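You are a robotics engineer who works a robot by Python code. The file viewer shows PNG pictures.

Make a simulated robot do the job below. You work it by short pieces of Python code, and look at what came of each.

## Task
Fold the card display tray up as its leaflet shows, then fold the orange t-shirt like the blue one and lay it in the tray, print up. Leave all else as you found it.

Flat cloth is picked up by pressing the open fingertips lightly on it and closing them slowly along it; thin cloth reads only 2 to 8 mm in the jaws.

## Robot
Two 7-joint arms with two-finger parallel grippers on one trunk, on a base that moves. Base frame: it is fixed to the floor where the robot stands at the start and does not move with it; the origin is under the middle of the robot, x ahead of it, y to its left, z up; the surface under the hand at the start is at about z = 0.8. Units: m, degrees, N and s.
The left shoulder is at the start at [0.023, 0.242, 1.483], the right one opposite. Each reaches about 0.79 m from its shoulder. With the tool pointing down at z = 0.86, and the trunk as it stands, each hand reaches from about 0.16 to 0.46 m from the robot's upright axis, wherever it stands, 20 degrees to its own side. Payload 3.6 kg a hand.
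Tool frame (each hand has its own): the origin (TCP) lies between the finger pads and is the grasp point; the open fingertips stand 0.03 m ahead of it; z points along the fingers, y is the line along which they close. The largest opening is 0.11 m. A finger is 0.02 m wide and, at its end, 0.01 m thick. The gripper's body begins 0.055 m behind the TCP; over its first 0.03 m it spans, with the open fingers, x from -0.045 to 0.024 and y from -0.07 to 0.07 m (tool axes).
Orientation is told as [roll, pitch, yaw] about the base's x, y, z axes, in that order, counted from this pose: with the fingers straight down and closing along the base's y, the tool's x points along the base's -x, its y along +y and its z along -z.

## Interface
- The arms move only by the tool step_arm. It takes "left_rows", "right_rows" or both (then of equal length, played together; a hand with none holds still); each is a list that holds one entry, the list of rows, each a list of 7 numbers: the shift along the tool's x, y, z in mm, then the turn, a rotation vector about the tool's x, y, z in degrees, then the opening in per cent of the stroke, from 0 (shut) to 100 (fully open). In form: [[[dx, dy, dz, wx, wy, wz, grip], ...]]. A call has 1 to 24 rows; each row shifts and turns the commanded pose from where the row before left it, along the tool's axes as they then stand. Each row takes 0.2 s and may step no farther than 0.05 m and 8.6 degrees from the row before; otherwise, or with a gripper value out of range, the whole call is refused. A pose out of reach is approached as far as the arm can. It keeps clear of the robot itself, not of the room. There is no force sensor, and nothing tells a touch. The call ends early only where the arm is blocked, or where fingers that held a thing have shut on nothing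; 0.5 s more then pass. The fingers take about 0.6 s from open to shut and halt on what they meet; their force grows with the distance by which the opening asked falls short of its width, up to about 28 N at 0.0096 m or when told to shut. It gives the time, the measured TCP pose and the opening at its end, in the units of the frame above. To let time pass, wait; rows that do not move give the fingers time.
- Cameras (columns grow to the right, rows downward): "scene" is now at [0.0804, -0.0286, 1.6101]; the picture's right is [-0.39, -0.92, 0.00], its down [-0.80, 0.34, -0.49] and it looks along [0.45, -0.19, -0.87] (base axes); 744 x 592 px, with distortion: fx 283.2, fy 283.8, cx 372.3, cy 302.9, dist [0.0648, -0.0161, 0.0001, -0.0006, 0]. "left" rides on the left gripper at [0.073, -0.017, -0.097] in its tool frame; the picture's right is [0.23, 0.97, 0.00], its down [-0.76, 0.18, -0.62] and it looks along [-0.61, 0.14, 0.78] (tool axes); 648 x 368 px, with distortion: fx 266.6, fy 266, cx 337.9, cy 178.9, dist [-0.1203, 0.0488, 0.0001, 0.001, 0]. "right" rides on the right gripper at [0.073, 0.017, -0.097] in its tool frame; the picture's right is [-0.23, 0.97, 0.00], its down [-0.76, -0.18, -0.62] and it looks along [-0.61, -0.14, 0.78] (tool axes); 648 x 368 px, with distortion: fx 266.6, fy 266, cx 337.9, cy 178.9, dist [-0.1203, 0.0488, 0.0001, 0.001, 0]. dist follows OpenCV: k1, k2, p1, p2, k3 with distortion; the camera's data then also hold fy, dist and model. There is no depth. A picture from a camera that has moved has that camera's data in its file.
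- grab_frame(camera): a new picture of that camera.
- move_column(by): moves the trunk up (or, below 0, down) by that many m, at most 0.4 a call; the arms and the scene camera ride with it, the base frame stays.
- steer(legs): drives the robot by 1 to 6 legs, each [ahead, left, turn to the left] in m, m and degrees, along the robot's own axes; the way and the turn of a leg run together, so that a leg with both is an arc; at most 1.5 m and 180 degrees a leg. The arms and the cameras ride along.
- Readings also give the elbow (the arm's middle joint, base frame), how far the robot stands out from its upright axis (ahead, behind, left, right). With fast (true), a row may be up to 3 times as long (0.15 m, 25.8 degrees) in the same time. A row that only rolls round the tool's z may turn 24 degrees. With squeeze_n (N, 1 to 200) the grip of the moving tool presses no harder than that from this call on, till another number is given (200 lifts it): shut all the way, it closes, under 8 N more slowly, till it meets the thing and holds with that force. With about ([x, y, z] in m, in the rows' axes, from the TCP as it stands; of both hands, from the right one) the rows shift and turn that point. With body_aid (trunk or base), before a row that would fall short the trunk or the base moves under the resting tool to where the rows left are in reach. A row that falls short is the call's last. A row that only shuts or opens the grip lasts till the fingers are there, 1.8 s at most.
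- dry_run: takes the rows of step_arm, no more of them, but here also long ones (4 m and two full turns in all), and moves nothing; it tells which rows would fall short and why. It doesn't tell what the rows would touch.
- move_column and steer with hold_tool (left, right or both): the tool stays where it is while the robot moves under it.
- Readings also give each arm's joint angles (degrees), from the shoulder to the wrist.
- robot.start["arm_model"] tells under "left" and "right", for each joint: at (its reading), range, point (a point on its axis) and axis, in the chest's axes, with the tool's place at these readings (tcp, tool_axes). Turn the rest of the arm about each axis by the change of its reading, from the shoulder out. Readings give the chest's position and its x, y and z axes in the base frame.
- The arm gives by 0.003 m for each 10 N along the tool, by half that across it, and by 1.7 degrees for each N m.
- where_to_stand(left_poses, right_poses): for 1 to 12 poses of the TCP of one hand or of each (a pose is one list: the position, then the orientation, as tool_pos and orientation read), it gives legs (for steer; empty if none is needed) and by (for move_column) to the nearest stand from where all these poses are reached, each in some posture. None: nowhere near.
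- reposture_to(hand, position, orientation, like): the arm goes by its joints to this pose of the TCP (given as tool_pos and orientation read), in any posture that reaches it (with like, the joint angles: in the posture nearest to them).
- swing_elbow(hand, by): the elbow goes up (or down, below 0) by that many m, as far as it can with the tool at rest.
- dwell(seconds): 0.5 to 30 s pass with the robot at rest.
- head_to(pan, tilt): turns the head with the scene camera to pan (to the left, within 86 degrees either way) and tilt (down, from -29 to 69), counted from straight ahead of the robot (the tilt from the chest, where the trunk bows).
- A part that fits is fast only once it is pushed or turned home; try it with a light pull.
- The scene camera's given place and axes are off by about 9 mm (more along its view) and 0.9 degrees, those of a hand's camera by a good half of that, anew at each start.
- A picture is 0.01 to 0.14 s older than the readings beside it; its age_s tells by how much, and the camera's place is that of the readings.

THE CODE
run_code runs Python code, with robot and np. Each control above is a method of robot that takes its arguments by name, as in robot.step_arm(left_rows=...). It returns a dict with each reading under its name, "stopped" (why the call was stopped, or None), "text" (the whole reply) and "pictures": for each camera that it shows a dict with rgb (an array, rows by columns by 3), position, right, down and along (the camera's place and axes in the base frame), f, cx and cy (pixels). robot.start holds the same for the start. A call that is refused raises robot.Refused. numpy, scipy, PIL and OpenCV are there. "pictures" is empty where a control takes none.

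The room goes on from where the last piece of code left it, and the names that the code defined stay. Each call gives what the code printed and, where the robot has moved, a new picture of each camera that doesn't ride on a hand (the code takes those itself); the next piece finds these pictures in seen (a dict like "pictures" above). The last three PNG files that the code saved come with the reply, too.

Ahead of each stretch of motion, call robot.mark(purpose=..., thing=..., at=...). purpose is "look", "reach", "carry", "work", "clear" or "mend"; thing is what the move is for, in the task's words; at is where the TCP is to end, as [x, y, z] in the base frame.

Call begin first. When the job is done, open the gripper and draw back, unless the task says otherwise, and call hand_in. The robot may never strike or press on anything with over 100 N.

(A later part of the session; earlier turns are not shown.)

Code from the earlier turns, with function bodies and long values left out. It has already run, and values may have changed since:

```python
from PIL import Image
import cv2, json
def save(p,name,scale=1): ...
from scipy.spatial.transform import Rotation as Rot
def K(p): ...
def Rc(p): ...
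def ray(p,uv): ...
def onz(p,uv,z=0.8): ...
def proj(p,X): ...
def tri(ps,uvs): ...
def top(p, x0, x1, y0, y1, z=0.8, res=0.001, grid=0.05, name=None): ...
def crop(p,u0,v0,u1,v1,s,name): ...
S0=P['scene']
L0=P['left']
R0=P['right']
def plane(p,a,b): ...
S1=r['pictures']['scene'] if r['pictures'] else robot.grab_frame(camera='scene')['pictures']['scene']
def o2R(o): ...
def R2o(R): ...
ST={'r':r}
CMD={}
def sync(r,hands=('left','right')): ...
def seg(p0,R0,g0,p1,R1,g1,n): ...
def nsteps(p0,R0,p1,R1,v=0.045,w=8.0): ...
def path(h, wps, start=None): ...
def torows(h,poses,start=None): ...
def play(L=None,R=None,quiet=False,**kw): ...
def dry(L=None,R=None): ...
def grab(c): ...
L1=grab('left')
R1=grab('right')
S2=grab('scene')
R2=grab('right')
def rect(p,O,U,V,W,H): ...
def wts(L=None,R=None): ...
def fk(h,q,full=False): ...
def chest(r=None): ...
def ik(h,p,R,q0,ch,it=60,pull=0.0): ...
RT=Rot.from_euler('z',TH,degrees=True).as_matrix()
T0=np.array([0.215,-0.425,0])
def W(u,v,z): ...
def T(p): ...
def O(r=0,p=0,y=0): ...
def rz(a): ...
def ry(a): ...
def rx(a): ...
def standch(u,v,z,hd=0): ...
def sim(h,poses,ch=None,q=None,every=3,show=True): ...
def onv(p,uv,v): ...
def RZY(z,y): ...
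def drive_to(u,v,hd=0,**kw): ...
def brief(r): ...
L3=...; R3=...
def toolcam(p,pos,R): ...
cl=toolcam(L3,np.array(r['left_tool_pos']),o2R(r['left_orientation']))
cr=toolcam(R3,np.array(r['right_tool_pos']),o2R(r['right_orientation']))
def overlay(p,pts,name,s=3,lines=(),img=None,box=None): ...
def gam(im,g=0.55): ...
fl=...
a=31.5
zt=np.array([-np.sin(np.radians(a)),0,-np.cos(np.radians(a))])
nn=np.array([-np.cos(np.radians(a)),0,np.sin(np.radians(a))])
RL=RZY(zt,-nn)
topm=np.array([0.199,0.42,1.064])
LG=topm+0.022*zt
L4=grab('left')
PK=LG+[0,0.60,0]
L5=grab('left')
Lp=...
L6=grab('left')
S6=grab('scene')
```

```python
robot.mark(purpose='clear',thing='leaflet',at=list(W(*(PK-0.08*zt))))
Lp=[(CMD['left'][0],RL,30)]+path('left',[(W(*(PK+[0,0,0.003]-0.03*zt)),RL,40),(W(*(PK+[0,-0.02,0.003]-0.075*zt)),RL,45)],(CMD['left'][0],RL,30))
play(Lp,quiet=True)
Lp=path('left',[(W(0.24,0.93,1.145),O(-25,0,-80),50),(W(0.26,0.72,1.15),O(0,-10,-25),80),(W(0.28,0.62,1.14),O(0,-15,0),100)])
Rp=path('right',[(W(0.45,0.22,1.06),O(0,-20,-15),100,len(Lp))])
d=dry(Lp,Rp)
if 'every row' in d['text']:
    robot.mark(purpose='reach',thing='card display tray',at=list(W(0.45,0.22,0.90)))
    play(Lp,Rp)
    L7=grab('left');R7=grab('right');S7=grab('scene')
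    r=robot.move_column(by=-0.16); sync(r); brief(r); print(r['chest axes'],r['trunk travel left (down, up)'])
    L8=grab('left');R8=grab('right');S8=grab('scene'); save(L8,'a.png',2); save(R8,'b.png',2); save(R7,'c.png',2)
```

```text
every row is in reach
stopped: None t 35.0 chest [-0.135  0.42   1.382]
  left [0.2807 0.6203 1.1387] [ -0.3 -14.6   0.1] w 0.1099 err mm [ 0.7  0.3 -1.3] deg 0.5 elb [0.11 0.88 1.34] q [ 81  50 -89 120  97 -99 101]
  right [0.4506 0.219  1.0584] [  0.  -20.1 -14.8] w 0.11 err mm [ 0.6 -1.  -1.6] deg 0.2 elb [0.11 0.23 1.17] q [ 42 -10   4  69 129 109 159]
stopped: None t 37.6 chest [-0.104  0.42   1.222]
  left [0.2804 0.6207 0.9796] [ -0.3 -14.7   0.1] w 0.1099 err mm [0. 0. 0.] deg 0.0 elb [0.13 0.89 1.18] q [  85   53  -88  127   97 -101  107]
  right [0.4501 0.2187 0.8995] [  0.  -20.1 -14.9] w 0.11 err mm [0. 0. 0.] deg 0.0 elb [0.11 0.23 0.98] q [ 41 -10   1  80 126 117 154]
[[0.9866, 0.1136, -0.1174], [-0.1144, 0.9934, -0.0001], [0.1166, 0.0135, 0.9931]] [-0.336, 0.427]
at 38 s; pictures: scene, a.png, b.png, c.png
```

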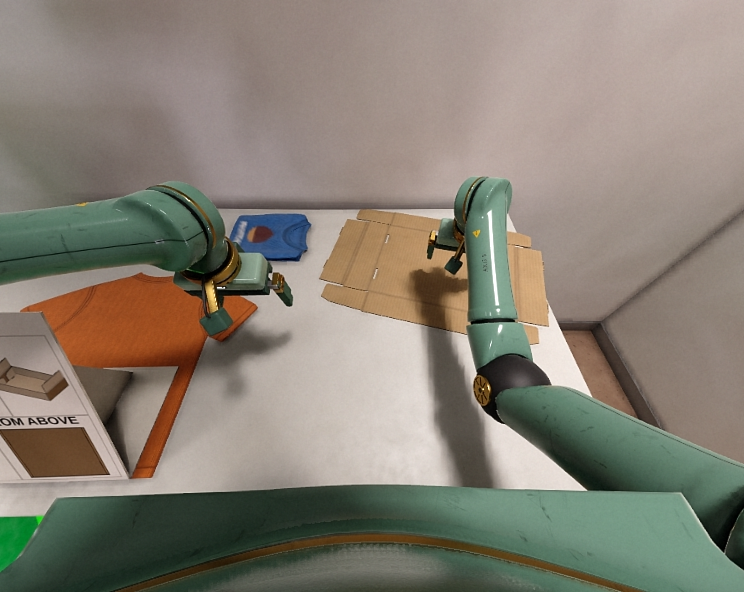

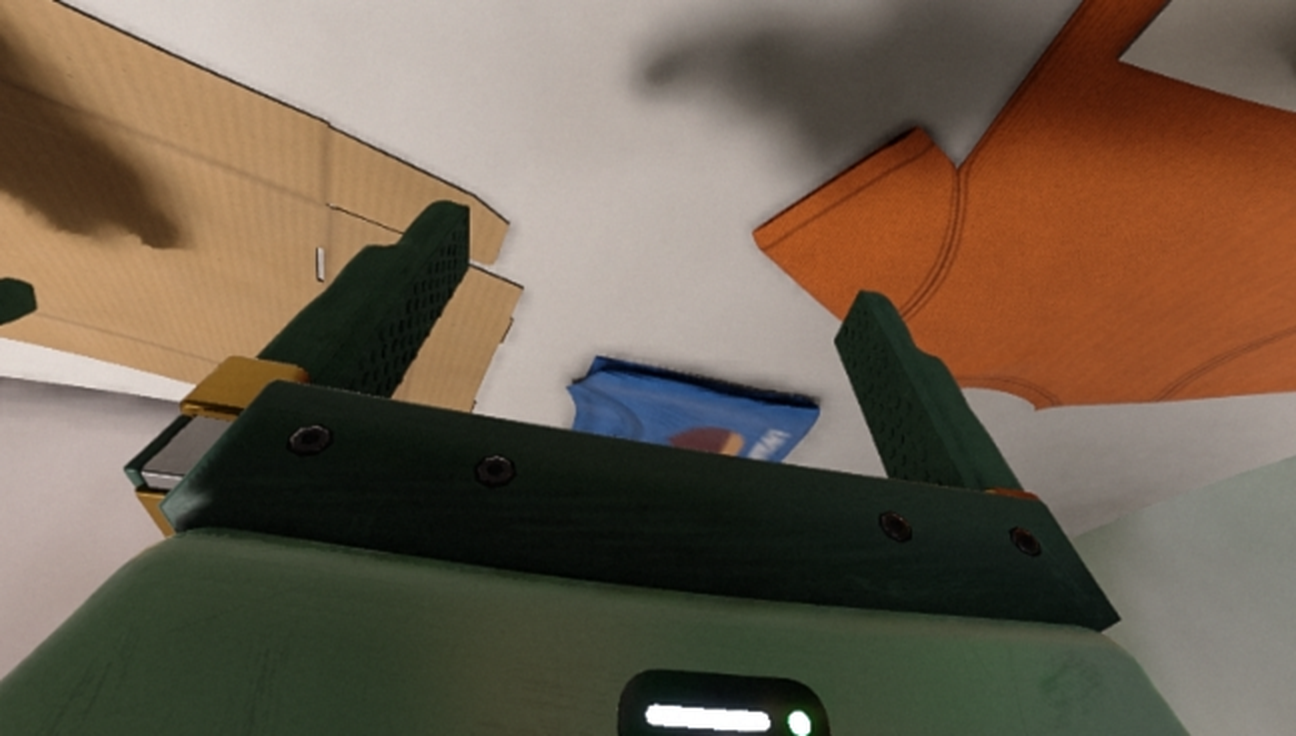

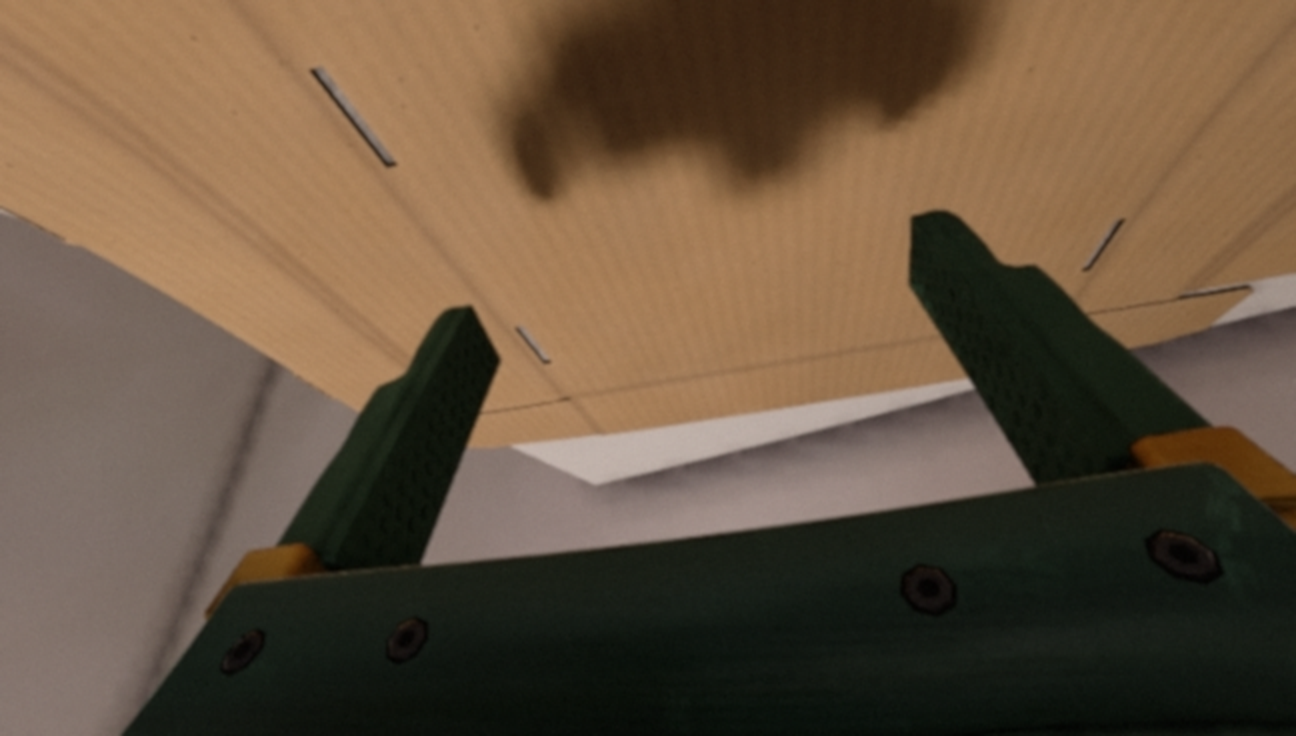

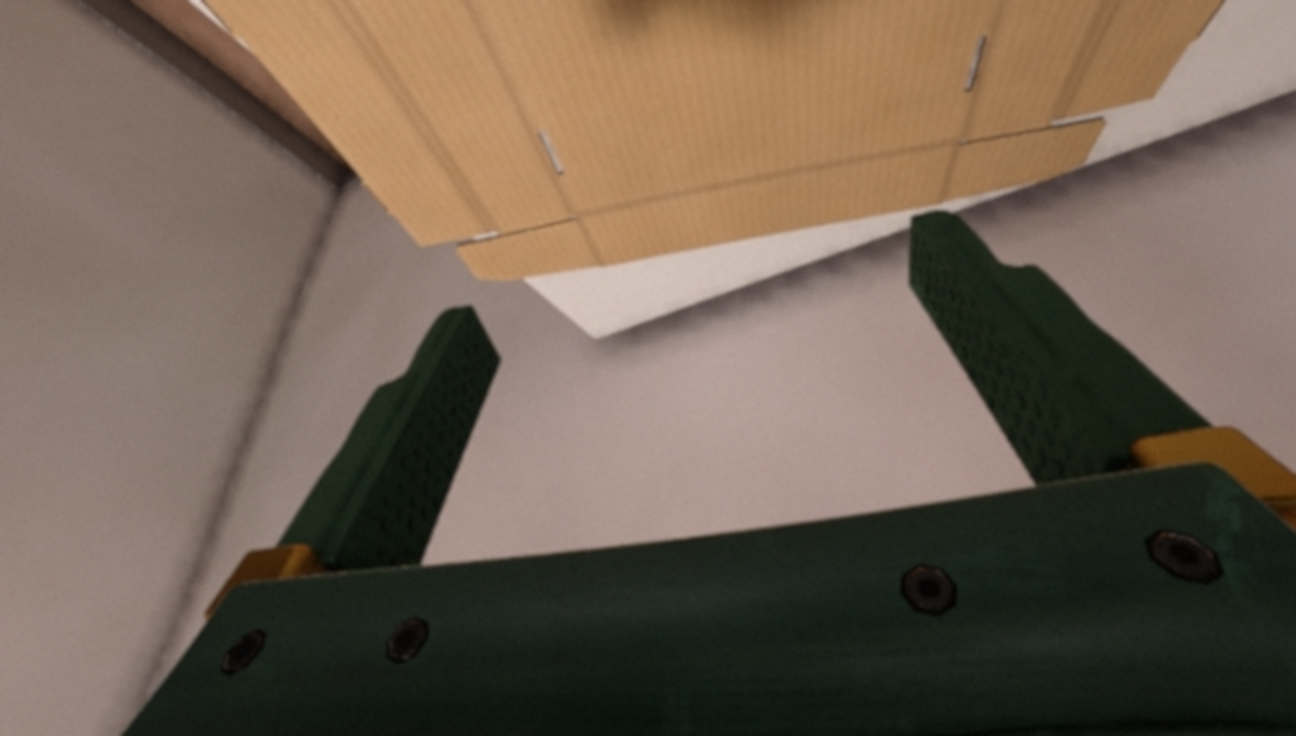

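```python
from scipy.optimize import least_squares
from scipy.ndimage import map_coordinates, gaussian_filter
def corr(p,x):
    R=Rc(p); q=dict(p); q['position']=np.array(p['position'])+R.T@x[:3]
    R2=Rot.from_rotvec(x[3:6]).as_matrix()@R; q['right'],q['down'],q['along']=R2; return q
DN=['A','B','H','E','H1','S','H2','Bi','sl','sw','so','ge']
D_=dict(A=0.143,B=0.131,H=0.058,E=0.108,H1=0.058,S=0.008,H2=0.057,Bi=0.125,sl=0.068,sw=0.018,so=0.004,ge=0.003)
def segs(d):
    out=[]; At=d['A']+d['H1']+d['S']+d['H2']; Bt=d['B']+d['H']
    for sb in (1,-1):
        out.append(((-d['A']+.005,sb*Bt),(d['A']-.005,sb*Bt),'e',(0,sb),14))
        out.append(((-d['A']+.005,sb*d['B']),(d['A']-.005,sb*d['B']),'c',(0,sb),14))
    for sa in (1,-1):
        out.append(((sa*d['A'],-0.04),(sa*d['A'],0.04),'c',(sa,0),5))
        m=d['A']+d['H1']+d['S']/2
        out.append(((sa*m,-0.115),(sa*m,0.115),'C',(sa,0),10))
        out.append(((sa*At,-0.04),(sa*At,0.04),'e',(sa,0),6))
        for sb in (1,-1):
            out.append(((sa*d['A'],sb*0.095),(sa*d['A'],sb*0.122),'c',(sa,0),3))
            out.append(((sa*At,sb*0.095),(sa*At,sb*0.12),'e',(sa,0),3))
            out.append(((sa*(At-0.015),sb*d['Bi']),(sa*(At-0.004),sb*d['Bi']),'e',(0,sb),3))
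            out.append(((sa*(d['A']+d['E']),sb*(d['B']+0.012)),(sa*(d['A']+d['E']),sb*(d['B']+0.035)),'e',(sa,0),4))
            out.append(((sa*(d['A']+0.008),sb*(Bt-d['ge'])),(sa*(d['A']+0.07),sb*(Bt-d['ge'])),'e',(0,sb),4))
    return out
def samples(d):
    P_=[];N_=[];T_=[]
    for p0,p1,t,n,k in segs(d):
        for s in np.linspace(0,1,k): P_.append(np.array(p0)*(1-s)+np.array(p1)*s); N_.append(n); T_.append(t)
    return np.array(P_),np.array(N_,float),T_
def B2W(ab,pose,z):
    ab=np.array(ab,float).reshape(-1,2); X=np.c_[ab[:,1],ab[:,0],np.zeros(len(ab))]@rz(pose[2]).T+[pose[0],pose[1],z]
    return X@RT.T+T0
def detect(p,X,Nw,Ty,rng):
    im=p['rgb'].astype(float); H,Wd=im.shape[:2]
    uv=proj(p,X); tg=np.cross(Nw,[0,0,1.]); t=proj(p,X+tg*0.002)-uv; t/=np.linalg.norm(t,axis=1)[:,None]+1e-9
    n=np.c_[-t[:,1],t[:,0]]; dn=((proj(p,X+Nw*0.002)-uv)*n).sum(1); n*=np.sign(dn)[:,None]; ppm=np.abs(dn)/0.002
    out=[]
    for i in range(len(X)):
        if not(6<uv[i,0]<Wd-6 and 6<uv[i,1]<H-6): continue
        k=max(2.5,rng*ppm[i]); s=np.arange(-k-4,k+4,0.25)
        g=uv[i]+s[:,None,None]*n[i]+np.arange(-2,3)[None,:,None]*t[i]
        pr=np.stack([map_coordinates(im[...,c],[g[...,1],g[...,0]],order=1,mode='nearest').mean(1) for c in range(3)],1)
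        card=(pr[:,0]-pr[:,2]>45)&(pr[:,0]>110)&(pr[:,1]>0.62*pr[:,0])
        if Ty[i]=='e':
            f=-gaussian_filter(pr[:,0]-pr[:,2],2.5,order=1); j=16+np.argmax(f[16:-16])
            if not card[j-12] or pr[j+14,0]-pr[j+14,2]>35 or pr[j+14,0]<90 or pr[j+14,1]>pr[j+14,0]+5: continue
        else:
            sg=3 if Ty[i]=='c' else max(4,0.004*ppm[i]*4)
            f=gaussian_filter(pr.sum(1),max(sg,0.0015*ppm[i]*4),order=2,mode='nearest'); j=16+np.argmax(f[16:-16])
            if not card.all() or j in(16,len(f)-17): continue
        out.append((i,uv[i]+s[j]*n[i],n[i]))
    return out
VIEWS=[('scene',S0),('scene',S1),('scene',S2),('scene',S6),('scene',S8),('scene',S7),('left',L0),('left',L1),('left',L3),('left',L5),('left',L7),('left',L8),('right',R0),('right',R1),('right',R2),('right',R3),('right',R7),('right',R8)]
FO={'left':(cl,np.array([[234.0,104.75],[234,137],[430.75,145.75],[417.5,170.75]])-0.375),'right':(cr,np.array([[234.75,153.5],[249.5,180],[455.75,108.5],[455.25,143]])-0.375)}
FX=np.array([[0.01,-0.055,0.03],[-0.01,-0.055,0.03],[0.01,0.055,0.03],[-0.01,0.055,0.03]])
CI={'scene':0,'left':6,'right':12}
x=np.zeros(18+4+len(DN)+6*len(VIEWS)); x[18:22]=[0.509,0.261,-15.2,0.802]; x[22:22+len(DN)]=[D_[k] for k in DN]; x0=x.copy(); NV=22+len(DN)
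for h in FO:
    x[CI[h]:CI[h]+6]=least_squares(lambda y:np.r_[(proj(corr(FO[h][0],y),FX)-FO[h][1]).ravel()/0.7,y[:3]/0.004,y[3:]/0.006],np.zeros(6)).x; print(h,x[CI[h]:CI[h]+6])
def cam(x,k): c,p=VIEWS[k]; return corr(p,x[CI[c]:CI[c]+6]+x[NV+6*k:NV+6*k+6])
for rng in (0.02,0.012,0.007,0.004):
    d=dict(zip(DN,x[22:NV])); P_,N_,Ty=samples(d); X=B2W(P_,x[18:21],x[21]); Nw=B2W(P_+N_,x[18:21],x[21])-X
    OB=[detect(cam(x,k),X,Nw,Ty,rng) for k in range(len(VIEWS))]
    OB=[(np.array([o[0] for o in ob],int),np.array([o[1] for o in ob]).reshape(-1,2),np.array([o[2] for o in ob]).reshape(-1,2)) for ob in OB]
    def res(x,parts=False):
        d=dict(zip(DN,x[22:NV])); X=B2W(samples(d)[0],x[18:21],x[21]); o=[]
        for k,(I,U,N) in enumerate(OB):
            e=((proj(cam(x,k),X[I])-U)*N).sum(1) if len(I) else np.zeros(0); s=max(0.6,rng*100)
            o.append(e if parts else np.sign(e)*np.sqrt(2*np.log1p((e/s)**2/2))*0.7)
        if parts: return o
        for h in FO: o.append((proj(corr(FO[h][0],x[CI[h]:CI[h]+6]),FX)-FO[h][1]).ravel()/0.7)
        o+= [x[:3]/0.006,x[3:6]/0.01]+[x[i:i+3]/0.004 for i in (6,12)]+[x[i:i+3]/0.006 for i in (9,15)]
        v=x[NV:].reshape(-1,6); o+=[(v[:,:3]/0.0015).ravel(),(v[:,3:]/0.003).ravel(),(x[22:NV]-x0[22:NV])/0.01]
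        return np.concatenate(o)
    x=least_squares(res,x,max_nfev=12,x_scale=np.r_[np.full(20,.01),1,np.full(len(x)-21,.01)]).x
    print(rng,[(len(e),round(float(np.median(np.abs(e))),2)) for e in res(x,True) if len(e)])
print(np.round(x[:18].reshape(3,6),4),x[18:22],{k:round(v,4) for k,v in zip(DN,x[22:NV])})
print(np.round(x[NV:].reshape(-1,6)*1000,1))
XB=x.copy()
```

```text
left [ 0.00255783  0.00051716 -0.00108771  0.0021672  -0.00046488 -0.00356602]
right [-2.68417015e-03 -4.86908742e-03  1.42778738e-02  2.26064868e-03
 -3.29977486e-05  3.18804156e-03]
0.02 [(109, 0.21), (108, 0.17), (116, 0.19), (156, 0.16), (111, 0.19), (99, 0.13), (26, 3.19), (70, 1.68), (27, 0.67), (22, 0.69), (69, 0.5), (46, 0.55), (50, 0.48), (82, 0.31), (16, 0.45), (77, 0.26), (68, 0.28), (54, 0.27)]
0.012 [(115, 0.15), (110, 0.12), (123, 0.13), (158, 0.13), (113, 0.14), (101, 0.1), (31, 0.57), (73, 0.65), (28, 0.25), (23, 0.29), (76, 0.23), (46, 0.2), (60, 0.27), (120, 0.15), (43, 0.17), (105, 0.19), (74, 0.23), (55, 0.18)]
0.007 [(114, 0.1), (111, 0.14), (123, 0.07), (158, 0.04), (117, 0.08), (101, 0.05), (45, 0.33), (74, 0.18), (28, 0.18), (23, 0.2), (74, 0.16), (47, 0.13), (59, 0.16), (119, 0.19), (44, 0.26), (105, 0.21), (75, 0.18), (56, 0.2)]
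0.004 [(114, 0.02), (110, 0.03), (123, 0.04), (158, 0.02), (118, 0.04), (101, 0.01), (46, 0.22), (85, 0.16), (27, 0.22), (24, 0.21), (74, 0.14), (48, 0.14), (59, 0.16), (118, 0.22), (44, 0.25), (105, 0.21), (76, 0.21), (58, 0.21)]
[[-0.0008  0.0033 -0.0097 -0.0039 -0.0086 -0.0067]
 [ 0.0007  0.0021 -0.0007 -0.0093 -0.0121 -0.0043]
 [-0.0027 -0.0053  0.0141  0.0059 -0.0002  0.0059]] [  0.51026648   0.24669692 -15.72416002   0.80067286] {'A': np.float64(0.1476), 'B': np.float64(0.1286), 'H': np.float64(0.0622), 'E': np.float64(0.1058), 'H1': np.float64(0.0591), 'S': np.float64(0.0104), 'H2': np.float64(0.0607), 'Bi': np.float64(0.1233), 'sl': np.float64(0.068), 'sw': np.float64(0.018), 'so': np.float64(0.004), 'ge': np.float64(0.0046)}
[[-0.1  0.3 -0.3  0.3  0.7 -0.5]
 [ 0.2  0.1  0.1 -0.2 -0.8 -0.5]
 [-0.   0.   0.4 -0.2  0.  -0.3]
 [ 0.1 -0.  -0.2  0.1 -0.1  0.2]
 [-0.2 -0.2 -0.7 -0.4 -0.3  0.3]
 [-0.   0.  -0.  -0.1 -0.2  0.2]
 [ 1.7 -1.9  0.6 -3.3 -3.4 -0.6]
 [ 0.5  0.4  0.4  0.3 -1.5 -0.3]
 [ 1.7  0.7  0.6 -1.  -0.7  0.3]
 [ 0.9  0.2 -0.3  0.7 -1.6  0.7]
 [ 0.1 -0.4 -0.4 -1.  -0.1  0.4]
 [-0.1 -0.3 -0.2  0.3  0.5  0.6]
 [-0.8  1.4  0.2  1.9  0.5 -0.5]
 [ 0.6 -0.6 -0.1 -0.  -1.4  2.6]
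 [ 0.8 -0.2 -0.1 -0.4 -2.8  1.6]
 [ 0.4  0.6 -0.7  1.6 -1.1  1. ]
 [-1.6  0.3 -0.3 -0.3  3.5 -1.4]
 [-1.4  1.1 -0.5 -0.1  2.2  0.1]]
at 38 s; pictures: none, as the robot has not moved
```

```python
CAL={c:XB[i:i+6].copy() for c,i in CI.items()}
DM=dict(zip(DN,map(float,XB[22:NV]))); POSE=XB[18:21].copy(); ZC=float(XB[21])
def shot(c): return corr(grab(c),CAL[c])
def rectB(p,pose,z,a0,a1,b0,b1,res):
    a=np.arange(a1,a0,-res); b=np.arange(b1,b0,-res); Aa,Bb=np.meshgrid(a,b)
    uv=proj(p,B2W(np.c_[Aa.ravel(),Bb.ravel()],pose,z)).astype(np.float32)
    im=cv2.remap(p['rgb'],uv[:,0].reshape(Aa.shape),uv[:,1].reshape(Aa.shape),cv2.INTER_CUBIC)
    for t in np.arange(np.ceil(a0/0.01)*0.01,a1,0.01):
        c=int(round((a1-t)/res)); cv2.line(im,(c,0),(c,6),(0,0,255),1)
        if round(t*100)%2==0: cv2.putText(im,'%d'%round(t*1000),(c-10,18),0,0.4,(0,0,255),1)
    for t in np.arange(np.ceil(b0/0.01)*0.01,b1,0.01):
        c=int(round((b1-t)/res)); cv2.line(im,(0,c),(6,c),(0,0,255),1)
        if round(t*100)%2==0: cv2.putText(im,'%d'%round(t*1000),(8,c+4),0,0.4,(0,0,255),1)
    return im
ims=[rectB(cam(XB,k),POSE,ZC,0.10,0.30,-0.21,-0.02,0.00025) for k in (11,6)]
Image.fromarray(np.hstack(ims)).save('a.png')
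ims=[rectB(cam(XB,12),POSE,ZC,-0.30,-0.10,-0.21,-0.02,0.00025),rectB(cam(XB,17),POSE,ZC,-0.30,-0.10,-0.10,0.09,0.00025)]
Image.fromarray(np.hstack(ims)).save('b.png')
o1=overlay(corr(cl,CAL['left']),[],None,3,fl,gam(L3['rgb']),(120,70,600,300)); o2=overlay(corr(cr,CAL['right']),[],None,3,fl,gam(R2['rgb']),(120,70,600,300))
Image.fromarray(np.vstack([o1,o2])).save('c.png')
```

```text
at 38 s; pictures: a.png, b.png, c.png
```

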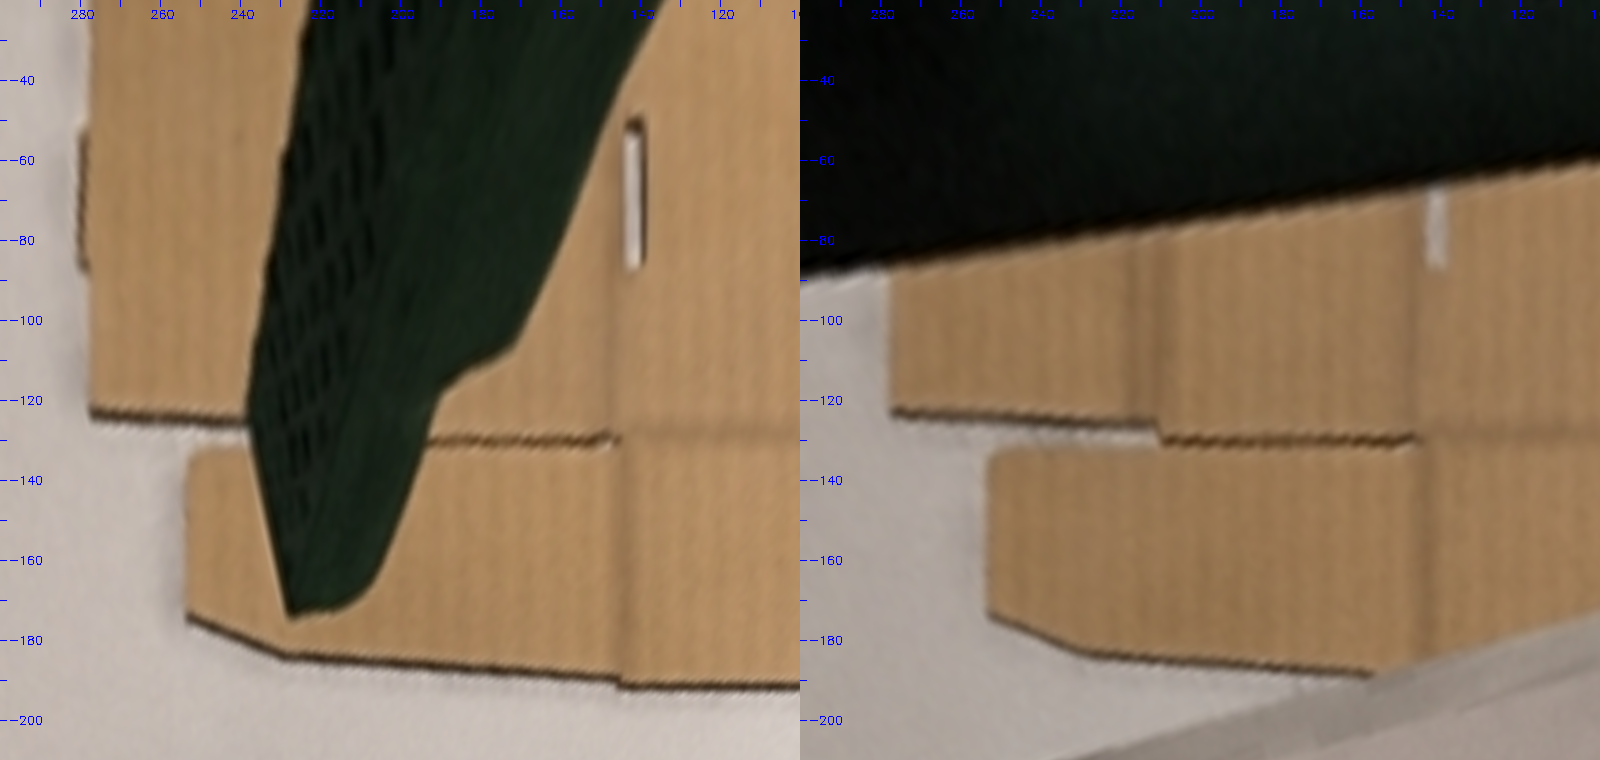

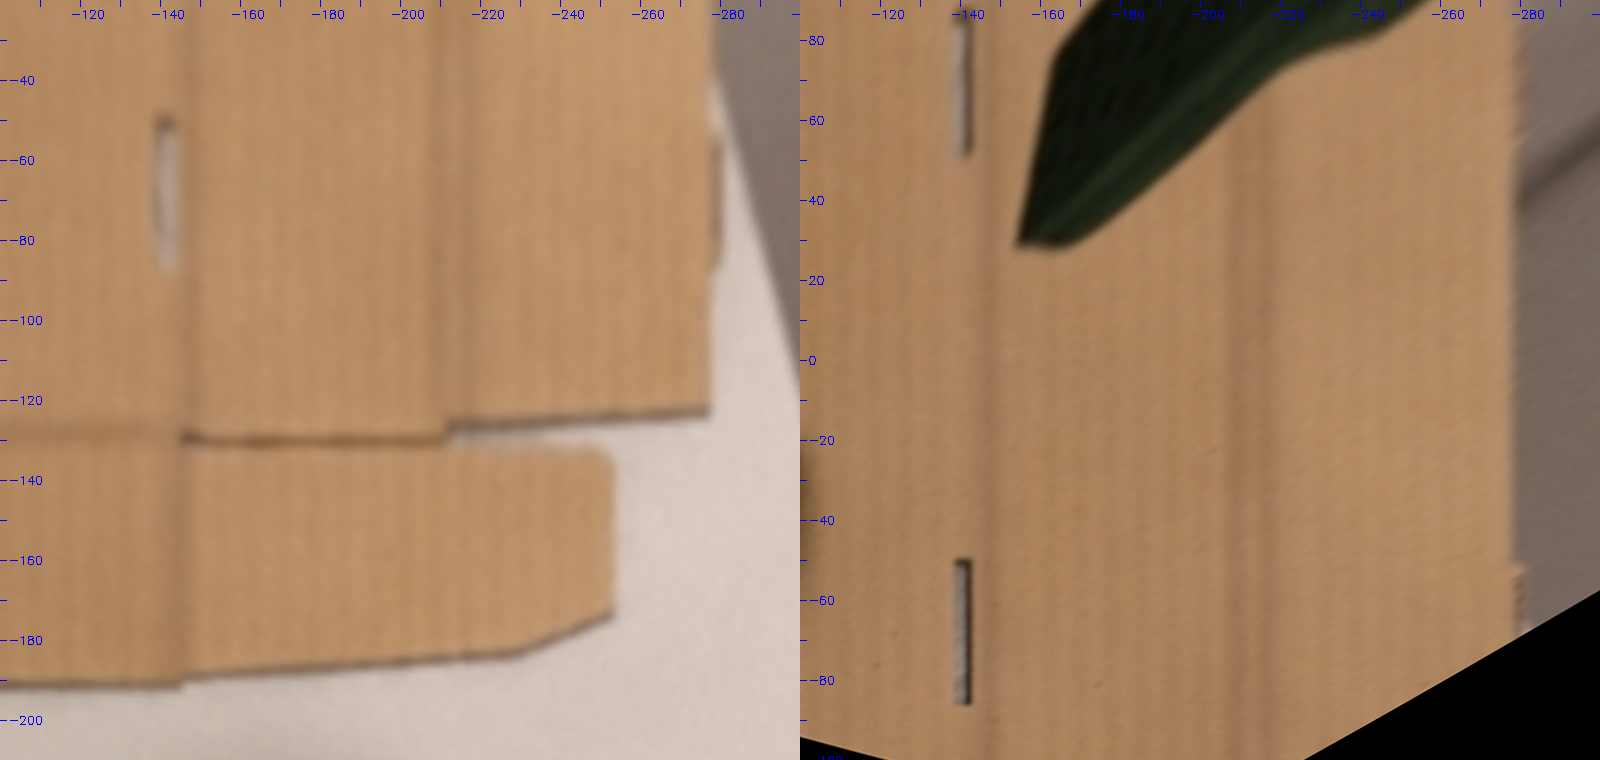

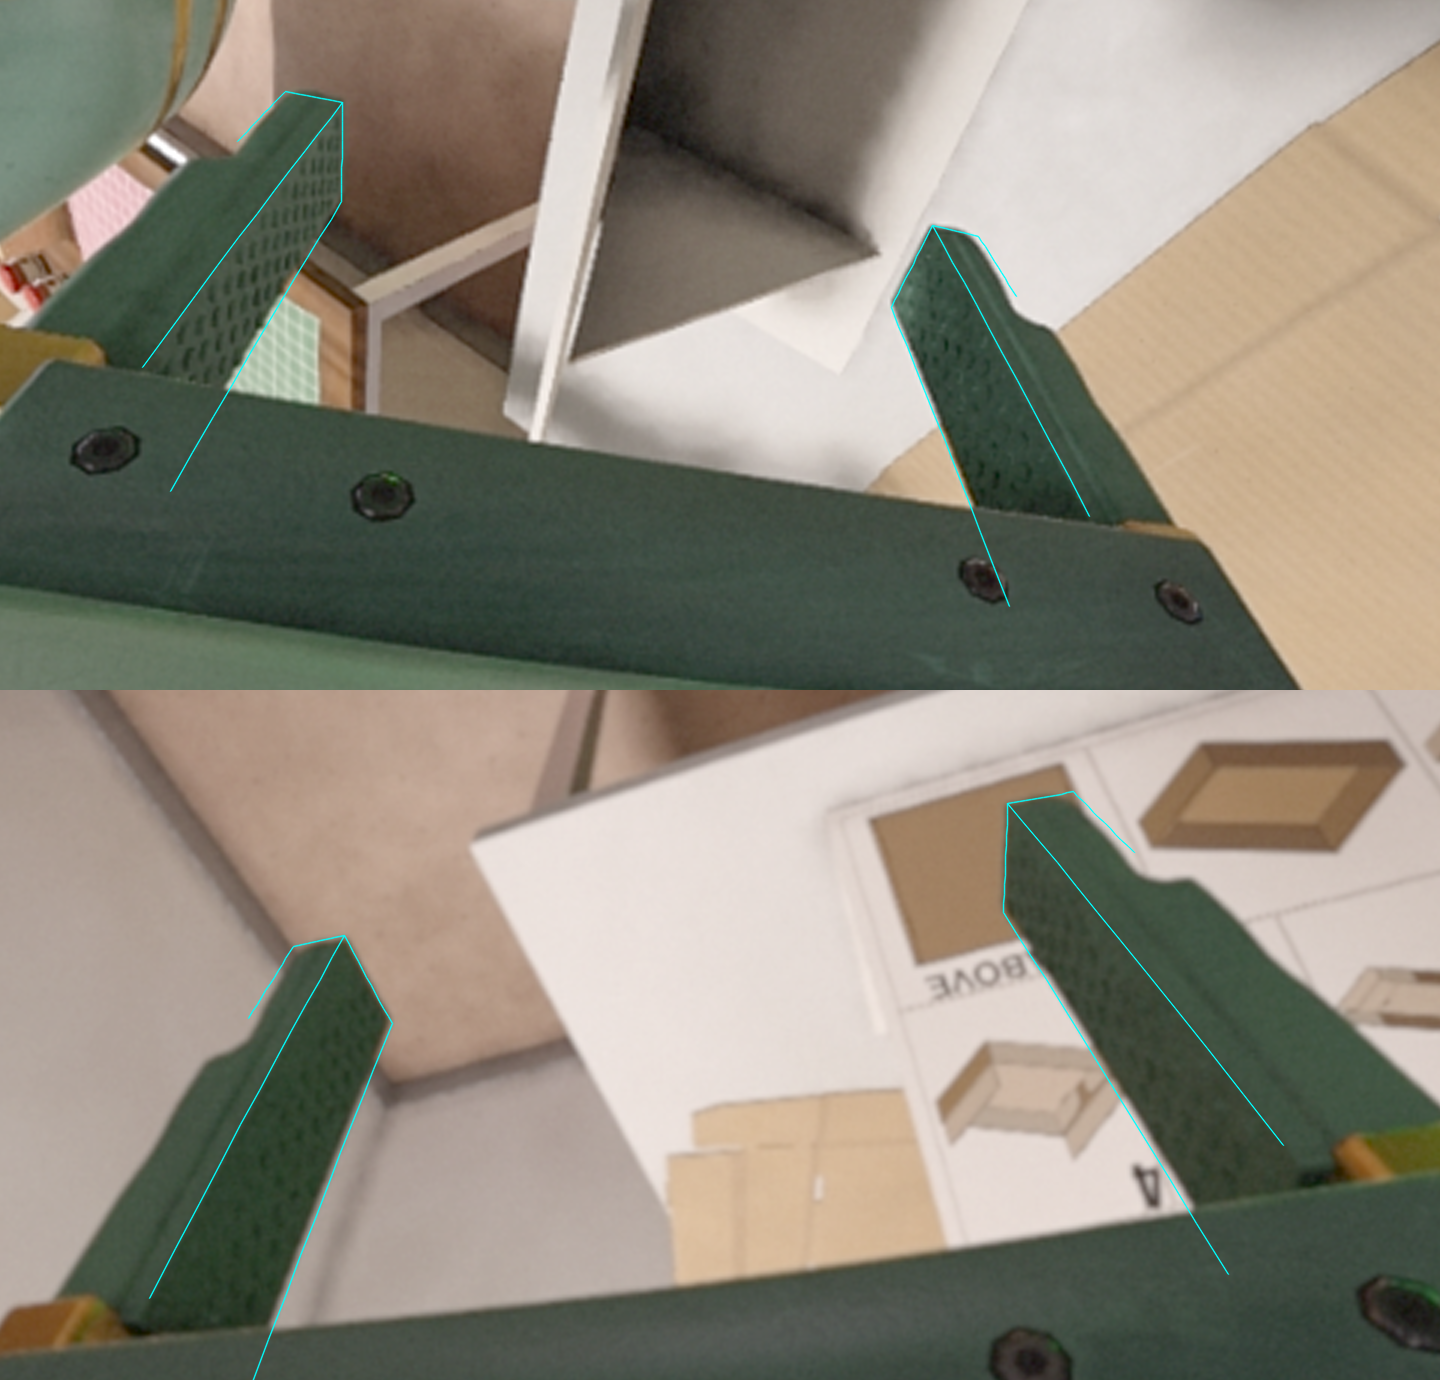

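```python
def tips(R,w,sg=(1,-1)):
    return np.array([[xx,s*(w/2+yy),0.03-zz] for xx in(.01,-.01) for s in sg for yy,zz in((0,0),(0.007,0),(0.01,0.003))])@R.T
def lowz(R,w,sg=(1,-1)): return tips(R,w,sg)[:,2].min()
def meas(h): r=ST['r']; return np.array(r[h+'_tool_pos']),o2R(r[h+'_orientation']),r[h+'_width']
def tipz(h): p,R,w=meas(h); return [round(p[2]+lowz(R,w,(s,)),4) for s in (1,-1)]
def BP(a,b,z,pose=None): return B2W([[a,b]],POSE if pose is None else pose,z)[0]
Rr=O(0,-20,POSE[2]); zz=-lowz(Rr,0.11)
robot.mark(purpose='reach',thing='card display tray',at=list(BP(-0.02,-0.04,ZC+zz)))
play(R=path('right',[(BP(-0.02,-0.04,ZC+zz+0.012),Rr,100,0.035),(BP(-0.02,-0.04,ZC+zz-0.002),Rr,100,3)]))
print(tipz('right'))
R9=shot('right'); save(R9,'a.png',2)
```

```text
stopped: None t 38.9 chest [-0.104  0.42   1.223]
  left [0.2799 0.621  0.979 ] [ -0.3 -14.7   0.1] w 0.1099 err mm [-0.5  0.3 -0.6] deg 0.0 elb [0.13 0.89 1.18] q [  85   53  -88  127   97 -101  107]
  right [0.4668 0.2384 0.8329] [  0.1 -20.1 -15.7] w 0.1097 err mm [0.4 0.2 2.6] deg 0.1 elb [0.12 0.24 0.99] q [ 42 -13   5  64 132  96 167]
[np.float64(0.8014), np.float64(0.8012)]
at 39 s; pictures: scene, a.png
```

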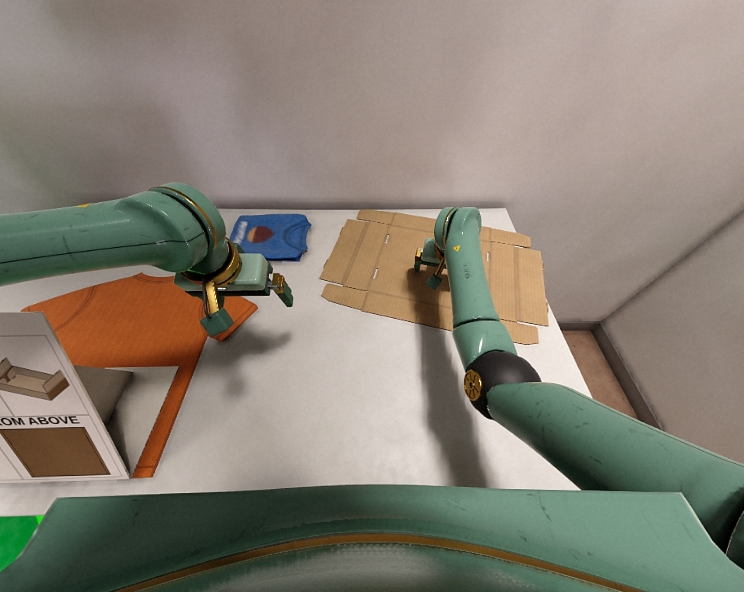

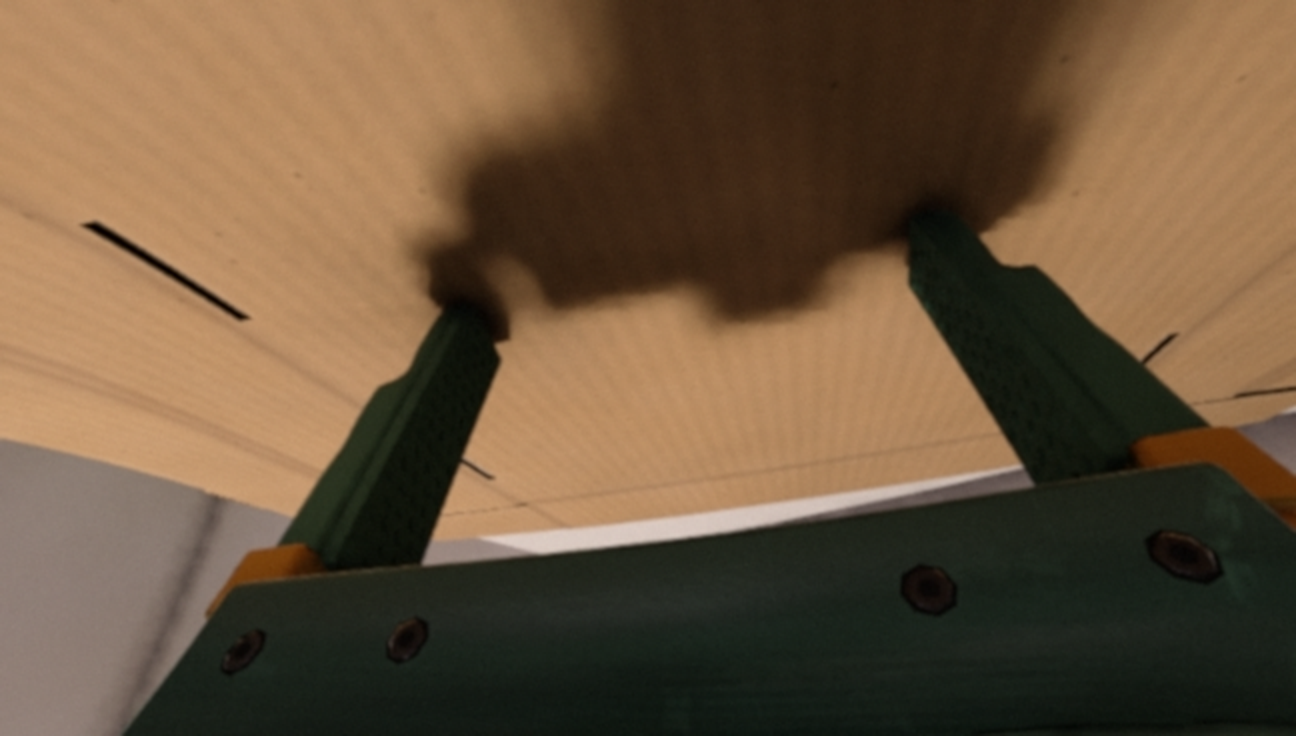

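```python
P1=np.array([0.28,0.36,0.0]); n=14
ss=[0.5-0.5*np.cos(np.pi*t) for t in np.arange(1,n+1)/n]
Rp=[(BP(-0.02,-0.04,ZC+zz-0.002,POSE+(P1-POSE)*s),O(0,-20,POSE[2]*(1-s)),100) for s in ss]
d=dry(R=Rp)
if 'every row' in d['text']:
    robot.mark(purpose='carry',thing='card display tray',at=list(Rp[-1][0]))
    play(R=Rp); print(tipz('right'))
    S10=shot('scene'); L10=shot('left'); R10=shot('right'); save(L10,'a.png',2)
```

```text
every row is in reach
stopped: None t 42.1 chest [-0.104  0.42   1.222]
  left [0.2804 0.6208 0.9787] [ -0.3 -14.6   0.1] w 0.1099 err mm [ 0.   0.1 -0.9] deg 0.1 elb [0.13 0.89 1.18] q [  85   53  -88  127   97 -101  107]
  right [0.2421 0.3396 0.834 ] [  0.4 -20.5  -0.5] w 0.11 err mm [ 2.1 -0.4  3.7] deg 0.7 elb [-0.07  0.22  0.91] q [  6  -4 -29 115 125 121 163]
[np.float64(0.8028), np.float64(0.802)]
at 42 s; pictures: scene, a.png
```

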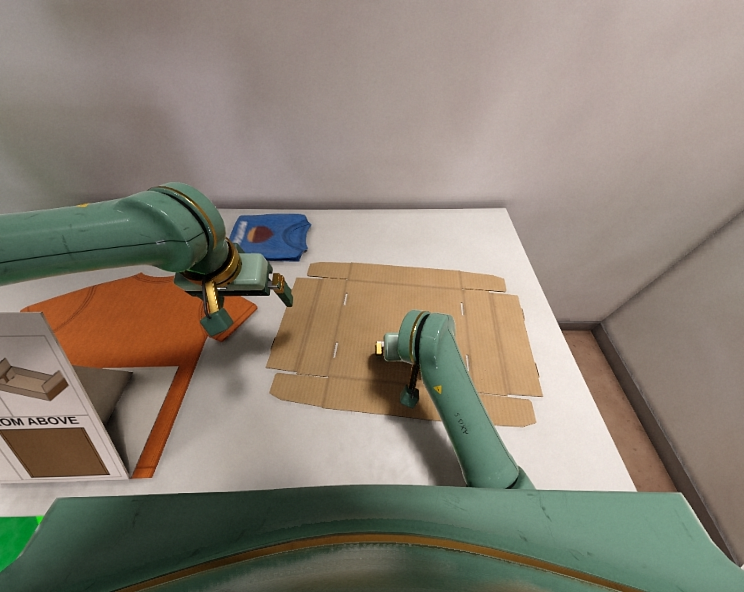

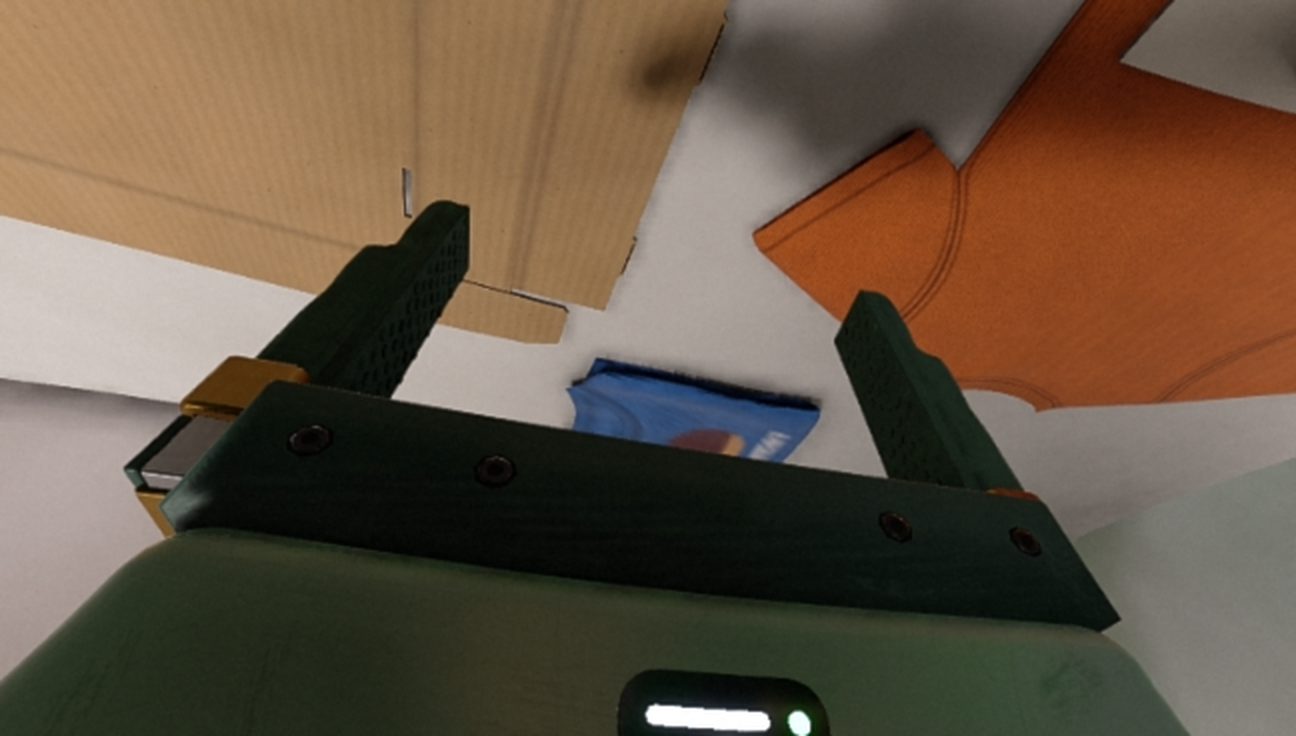

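```python
def fitpose(ps,pose,keep=lambda P:np.ones(len(P),bool),rngs=(0.012,0.006,0.004),z=None,fitz=False):
    P_,N_,Ty=samples(DM); m=keep(P_); P_=P_[m];N_=N_[m];Ty=[t for t,k in zip(Ty,m) if k]; y=np.r_[pose,ZC if z is None else z]; z0=y[3]
    for rng in rngs:
        X=B2W(P_,y[:3],y[3]); Nw=B2W(P_+N_,y[:3],y[3])-X; OB=[]
        for p in ps:
            ob=detect(p,X,Nw,Ty,rng)
            if ob: OB.append((p,np.array([o[0] for o in ob],int),np.array([o[1] for o in ob]),np.array([o[2] for o in ob])))
        f=lambda y:np.concatenate([((proj(p,B2W(P_[I],y[:3],y[3]))-U)*N).sum(1) for p,I,U,N in OB]+[[(y[3]-z0)*(10 if fitz else 1e5)]])
        y=least_squares(f,y,loss='cauchy',f_scale=0.7,x_scale=[.01,.01,1,.01]).x
    e=f(y); print('pose',np.round(y,4),'n',len(e),'med',round(float(np.median(np.abs(e))),2)); return y[:3]
fitpose([L10],P1,fitz=True); fitpose([R10],P1,fitz=True); fitpose([S10],P1); POSE=fitpose([S10,L10],P1)
def OB_(r=0,p=0,y=0): return RT@rz(POSE[2])@o2R([r,p,y])
# left hand holds; right lifts the near wall
RA=OB_(0,0,0)
Lp=path('left',[(BP(0.045,0.0,0.87),RA,100),(BP(0.045,0,0.83),RA,100)])
sim('left',Lp)
RBn=RT@rz(POSE[2])@ry(-3.5)@o2R([0,0,90])
print(np.round(RT.T@RBn,2))
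Rp=path('right',[(BP(-0.04,-0.05,0.87),OB_(0,-17,10)),(BP(-0.09,-0.145,0.87),RBn),(BP(-0.09,-0.145,0.83),RBn),(BP(-0.09,-0.07,0.86),RBn),(BP(-0.09,0.0,0.93),RBn),(BP(-0.09,0.145,0.83),RBn)])
sim('right',Rp); dry(Lp,Rp)
```

```text
pose [0.2849 0.3545 2.3996 0.7933] n 20 med 0.74
pose [0.2831 0.3566 0.6424 0.8033] n 36 med 1.21
pose [0.2923 0.3547 0.5609 0.8007] n 65 med 1.21
pose [0.2915 0.3549 0.5041 0.8007] n 86 med 1.03
0 [0.282 0.584 0.961] q [  84   45  -90  122   97 -102  111] err 0.0000 elb [0.15 0.86 1.17] wr [0.24 0.58 1.15]
3 [0.288 0.474 0.907] q [  80   23  -93  103   99 -101  114] err 0.0000 elb [0.2  0.75 1.13] wr [0.27 0.47 1.1 ]
6 [0.291 0.4   0.83 ] q [ 71   7 -93  80  95 -96 106] err 0.0000 elb [0.2  0.67 1.08] wr [0.29 0.4  1.02]
[[ 0.01 -1.    0.06]
 [-1.   -0.01  0.  ]
 [-0.   -0.06 -1.  ]]
0 [0.241 0.327 0.85 ] q [ 10   1 -30 118 127 130 155] err 0.0000 elb [-0.05  0.19  0.91] wr [0.18 0.32 1.03]
3 [0.225 0.305 0.87 ] q [ 15  13 -34 124 136 142 139] err 0.0000 elb [-0.02  0.12  0.92] wr [0.18 0.29 1.05]
6 [0.199 0.291 0.87 ] q [ 17  20 -38 128 143 145 123] err 0.0000 elb [-0.01  0.09  0.93] wr [0.17 0.28 1.06]
9 [0.173 0.278 0.87 ] q [ 19  26 -41 131 147 148 106] err 0.0000 elb [-0.01  0.06  0.94] wr [0.15 0.27 1.06]
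12 [0.147 0.264 0.87 ] q [ 21  32 -46 134 150 151  89] err 0.0000 elb [-0.    0.03  0.96] wr [0.14 0.26 1.06]
15 [0.222 0.264 0.86 ] q [ 24  23 -38 119 148 149  76] err 0.0000 elb [0.02 0.07 0.95] wr [0.21 0.26 1.05]
18 [0.292 0.265 0.93 ] q [ 44  24 -41 110 155 158  72] err 0.0000 elb [0.11 0.07 1.  ] wr [0.28 0.26 1.12]
21 [0.401 0.266 0.855] q [ 43   1 -19  74 143 132  59] err 0.0000 elb [0.12 0.18 0.98] wr [0.39 0.27 1.04]
22 [0.437 0.266 0.83 ] q [ 48  -6 -10  56 143 116  61] err 0.0000 elb [0.14 0.21 1.01] wr [0.43 0.27 1.02]
every row is in reach
at 42 s; pictures: scene
```

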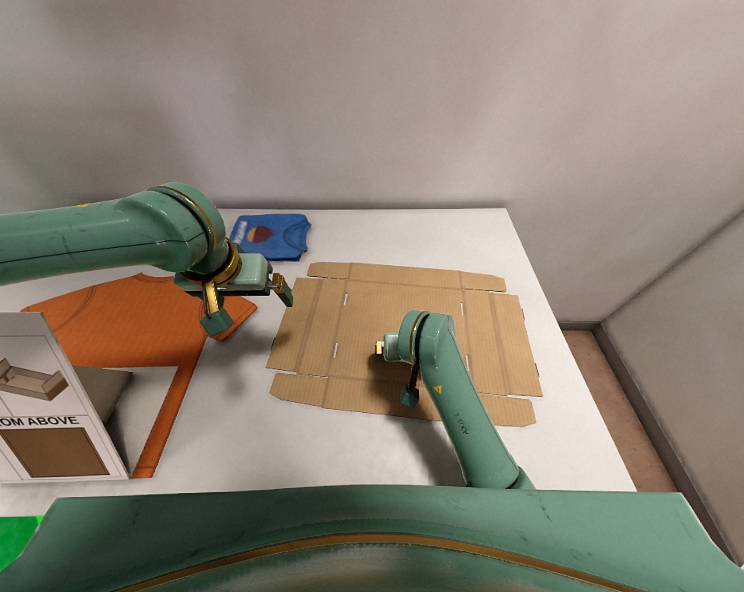

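```python
def Rab(axis,deg): return Rot.from_rotvec(np.array(axis,float)*np.radians(deg)).as_matrix()
def model(pose,wall=(0,0),ear=((0,0),(0,0)),end=(0,0),top1=(0,0),top2=(0,0),z=None):
    # local axes: x=b (far), y=a (left), z up.  wall: (near,far); ear[sb][sa]: sa (right,left); end: (right,left)
    z=ZC if z is None else z; A_,B_,Ae=0.1472,0.1286,0.1437; out={}
    def F(X): return (np.array(X,float)@rz(pose[2]).T+[pose[0],pose[1],z])@RT.T+T0
    def rot(X,o,ax,deg): o=np.array(o,float); return (np.array(X,float)-o)@Rab(ax,deg).T+o
    out['base']=F([[-B_,-A_,0],[B_,-A_,0],[B_,A_,0],[-B_,A_,0],[-B_,-A_,0]])
    for i,sb in enumerate((-1,1)):
        wr=lambda X:rot(X,[sb*B_,0,0],[0,-sb,0],wall[i])
        out['w%d'%i]=F(wr([[sb*B_,-Ae,0],[sb*.1908,-Ae,0],[sb*.1908,Ae,0],[sb*B_,Ae,0]]))
        for j,sa in enumerate((-1,1)):
            X=[[sb*.131,sa*Ae,0],[sb*.131,sa*.2535,0],[sb*.173,sa*.2535,0],[sb*.183,sa*.23,0],[sb*.189,sa*Ae,0]]
            out['e%d%d'%(i,j)]=F(wr(rot(X,[0,sa*Ae,0],[sa,0,0],ear[i][j])))
    for j,sa in enumerate((-1,1)):
        r0=lambda X:rot(X,[0,sa*A_,0],[sa,0,0],end[j]); r1=lambda X:r0(rot(X,[0,sa*.209,0],[sa,0,0],top1[j])); r2=lambda X:r1(rot(X,[0,sa*.216,0],[sa,0,0],top2[j]))
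        out['o%d'%j]=F(r0([[-B_,sa*A_,0],[-B_,sa*.209,0],[B_,sa*.209,0],[B_,sa*A_,0]]))
        out['i%d'%j]=F(r2([[-.1255,sa*.216,0],[-.1225,sa*.2778,0],[.1225,sa*.2778,0],[.1255,sa*.216,0],[-.1255,sa*.216,0]]))
        for sb in(-1,1): out['s%d%d'%(j,sb)]=F([[sb*.05,sa*.138,0],[sb*.087,sa*.138,0],[sb*.087,sa*.1435,0],[sb*.05,sa*.1435,0],[sb*.05,sa*.138,0]])
    return out
M=list(model(POSE).values())
overlay(S10,[],'a.png',5,M,None,(250,245,560,440)); overlay(L10,[],'b.png',2,M); overlay(R10,[],'c.png',2,M)
```

```text
at 42 s; pictures: a.png, b.png, c.png
```

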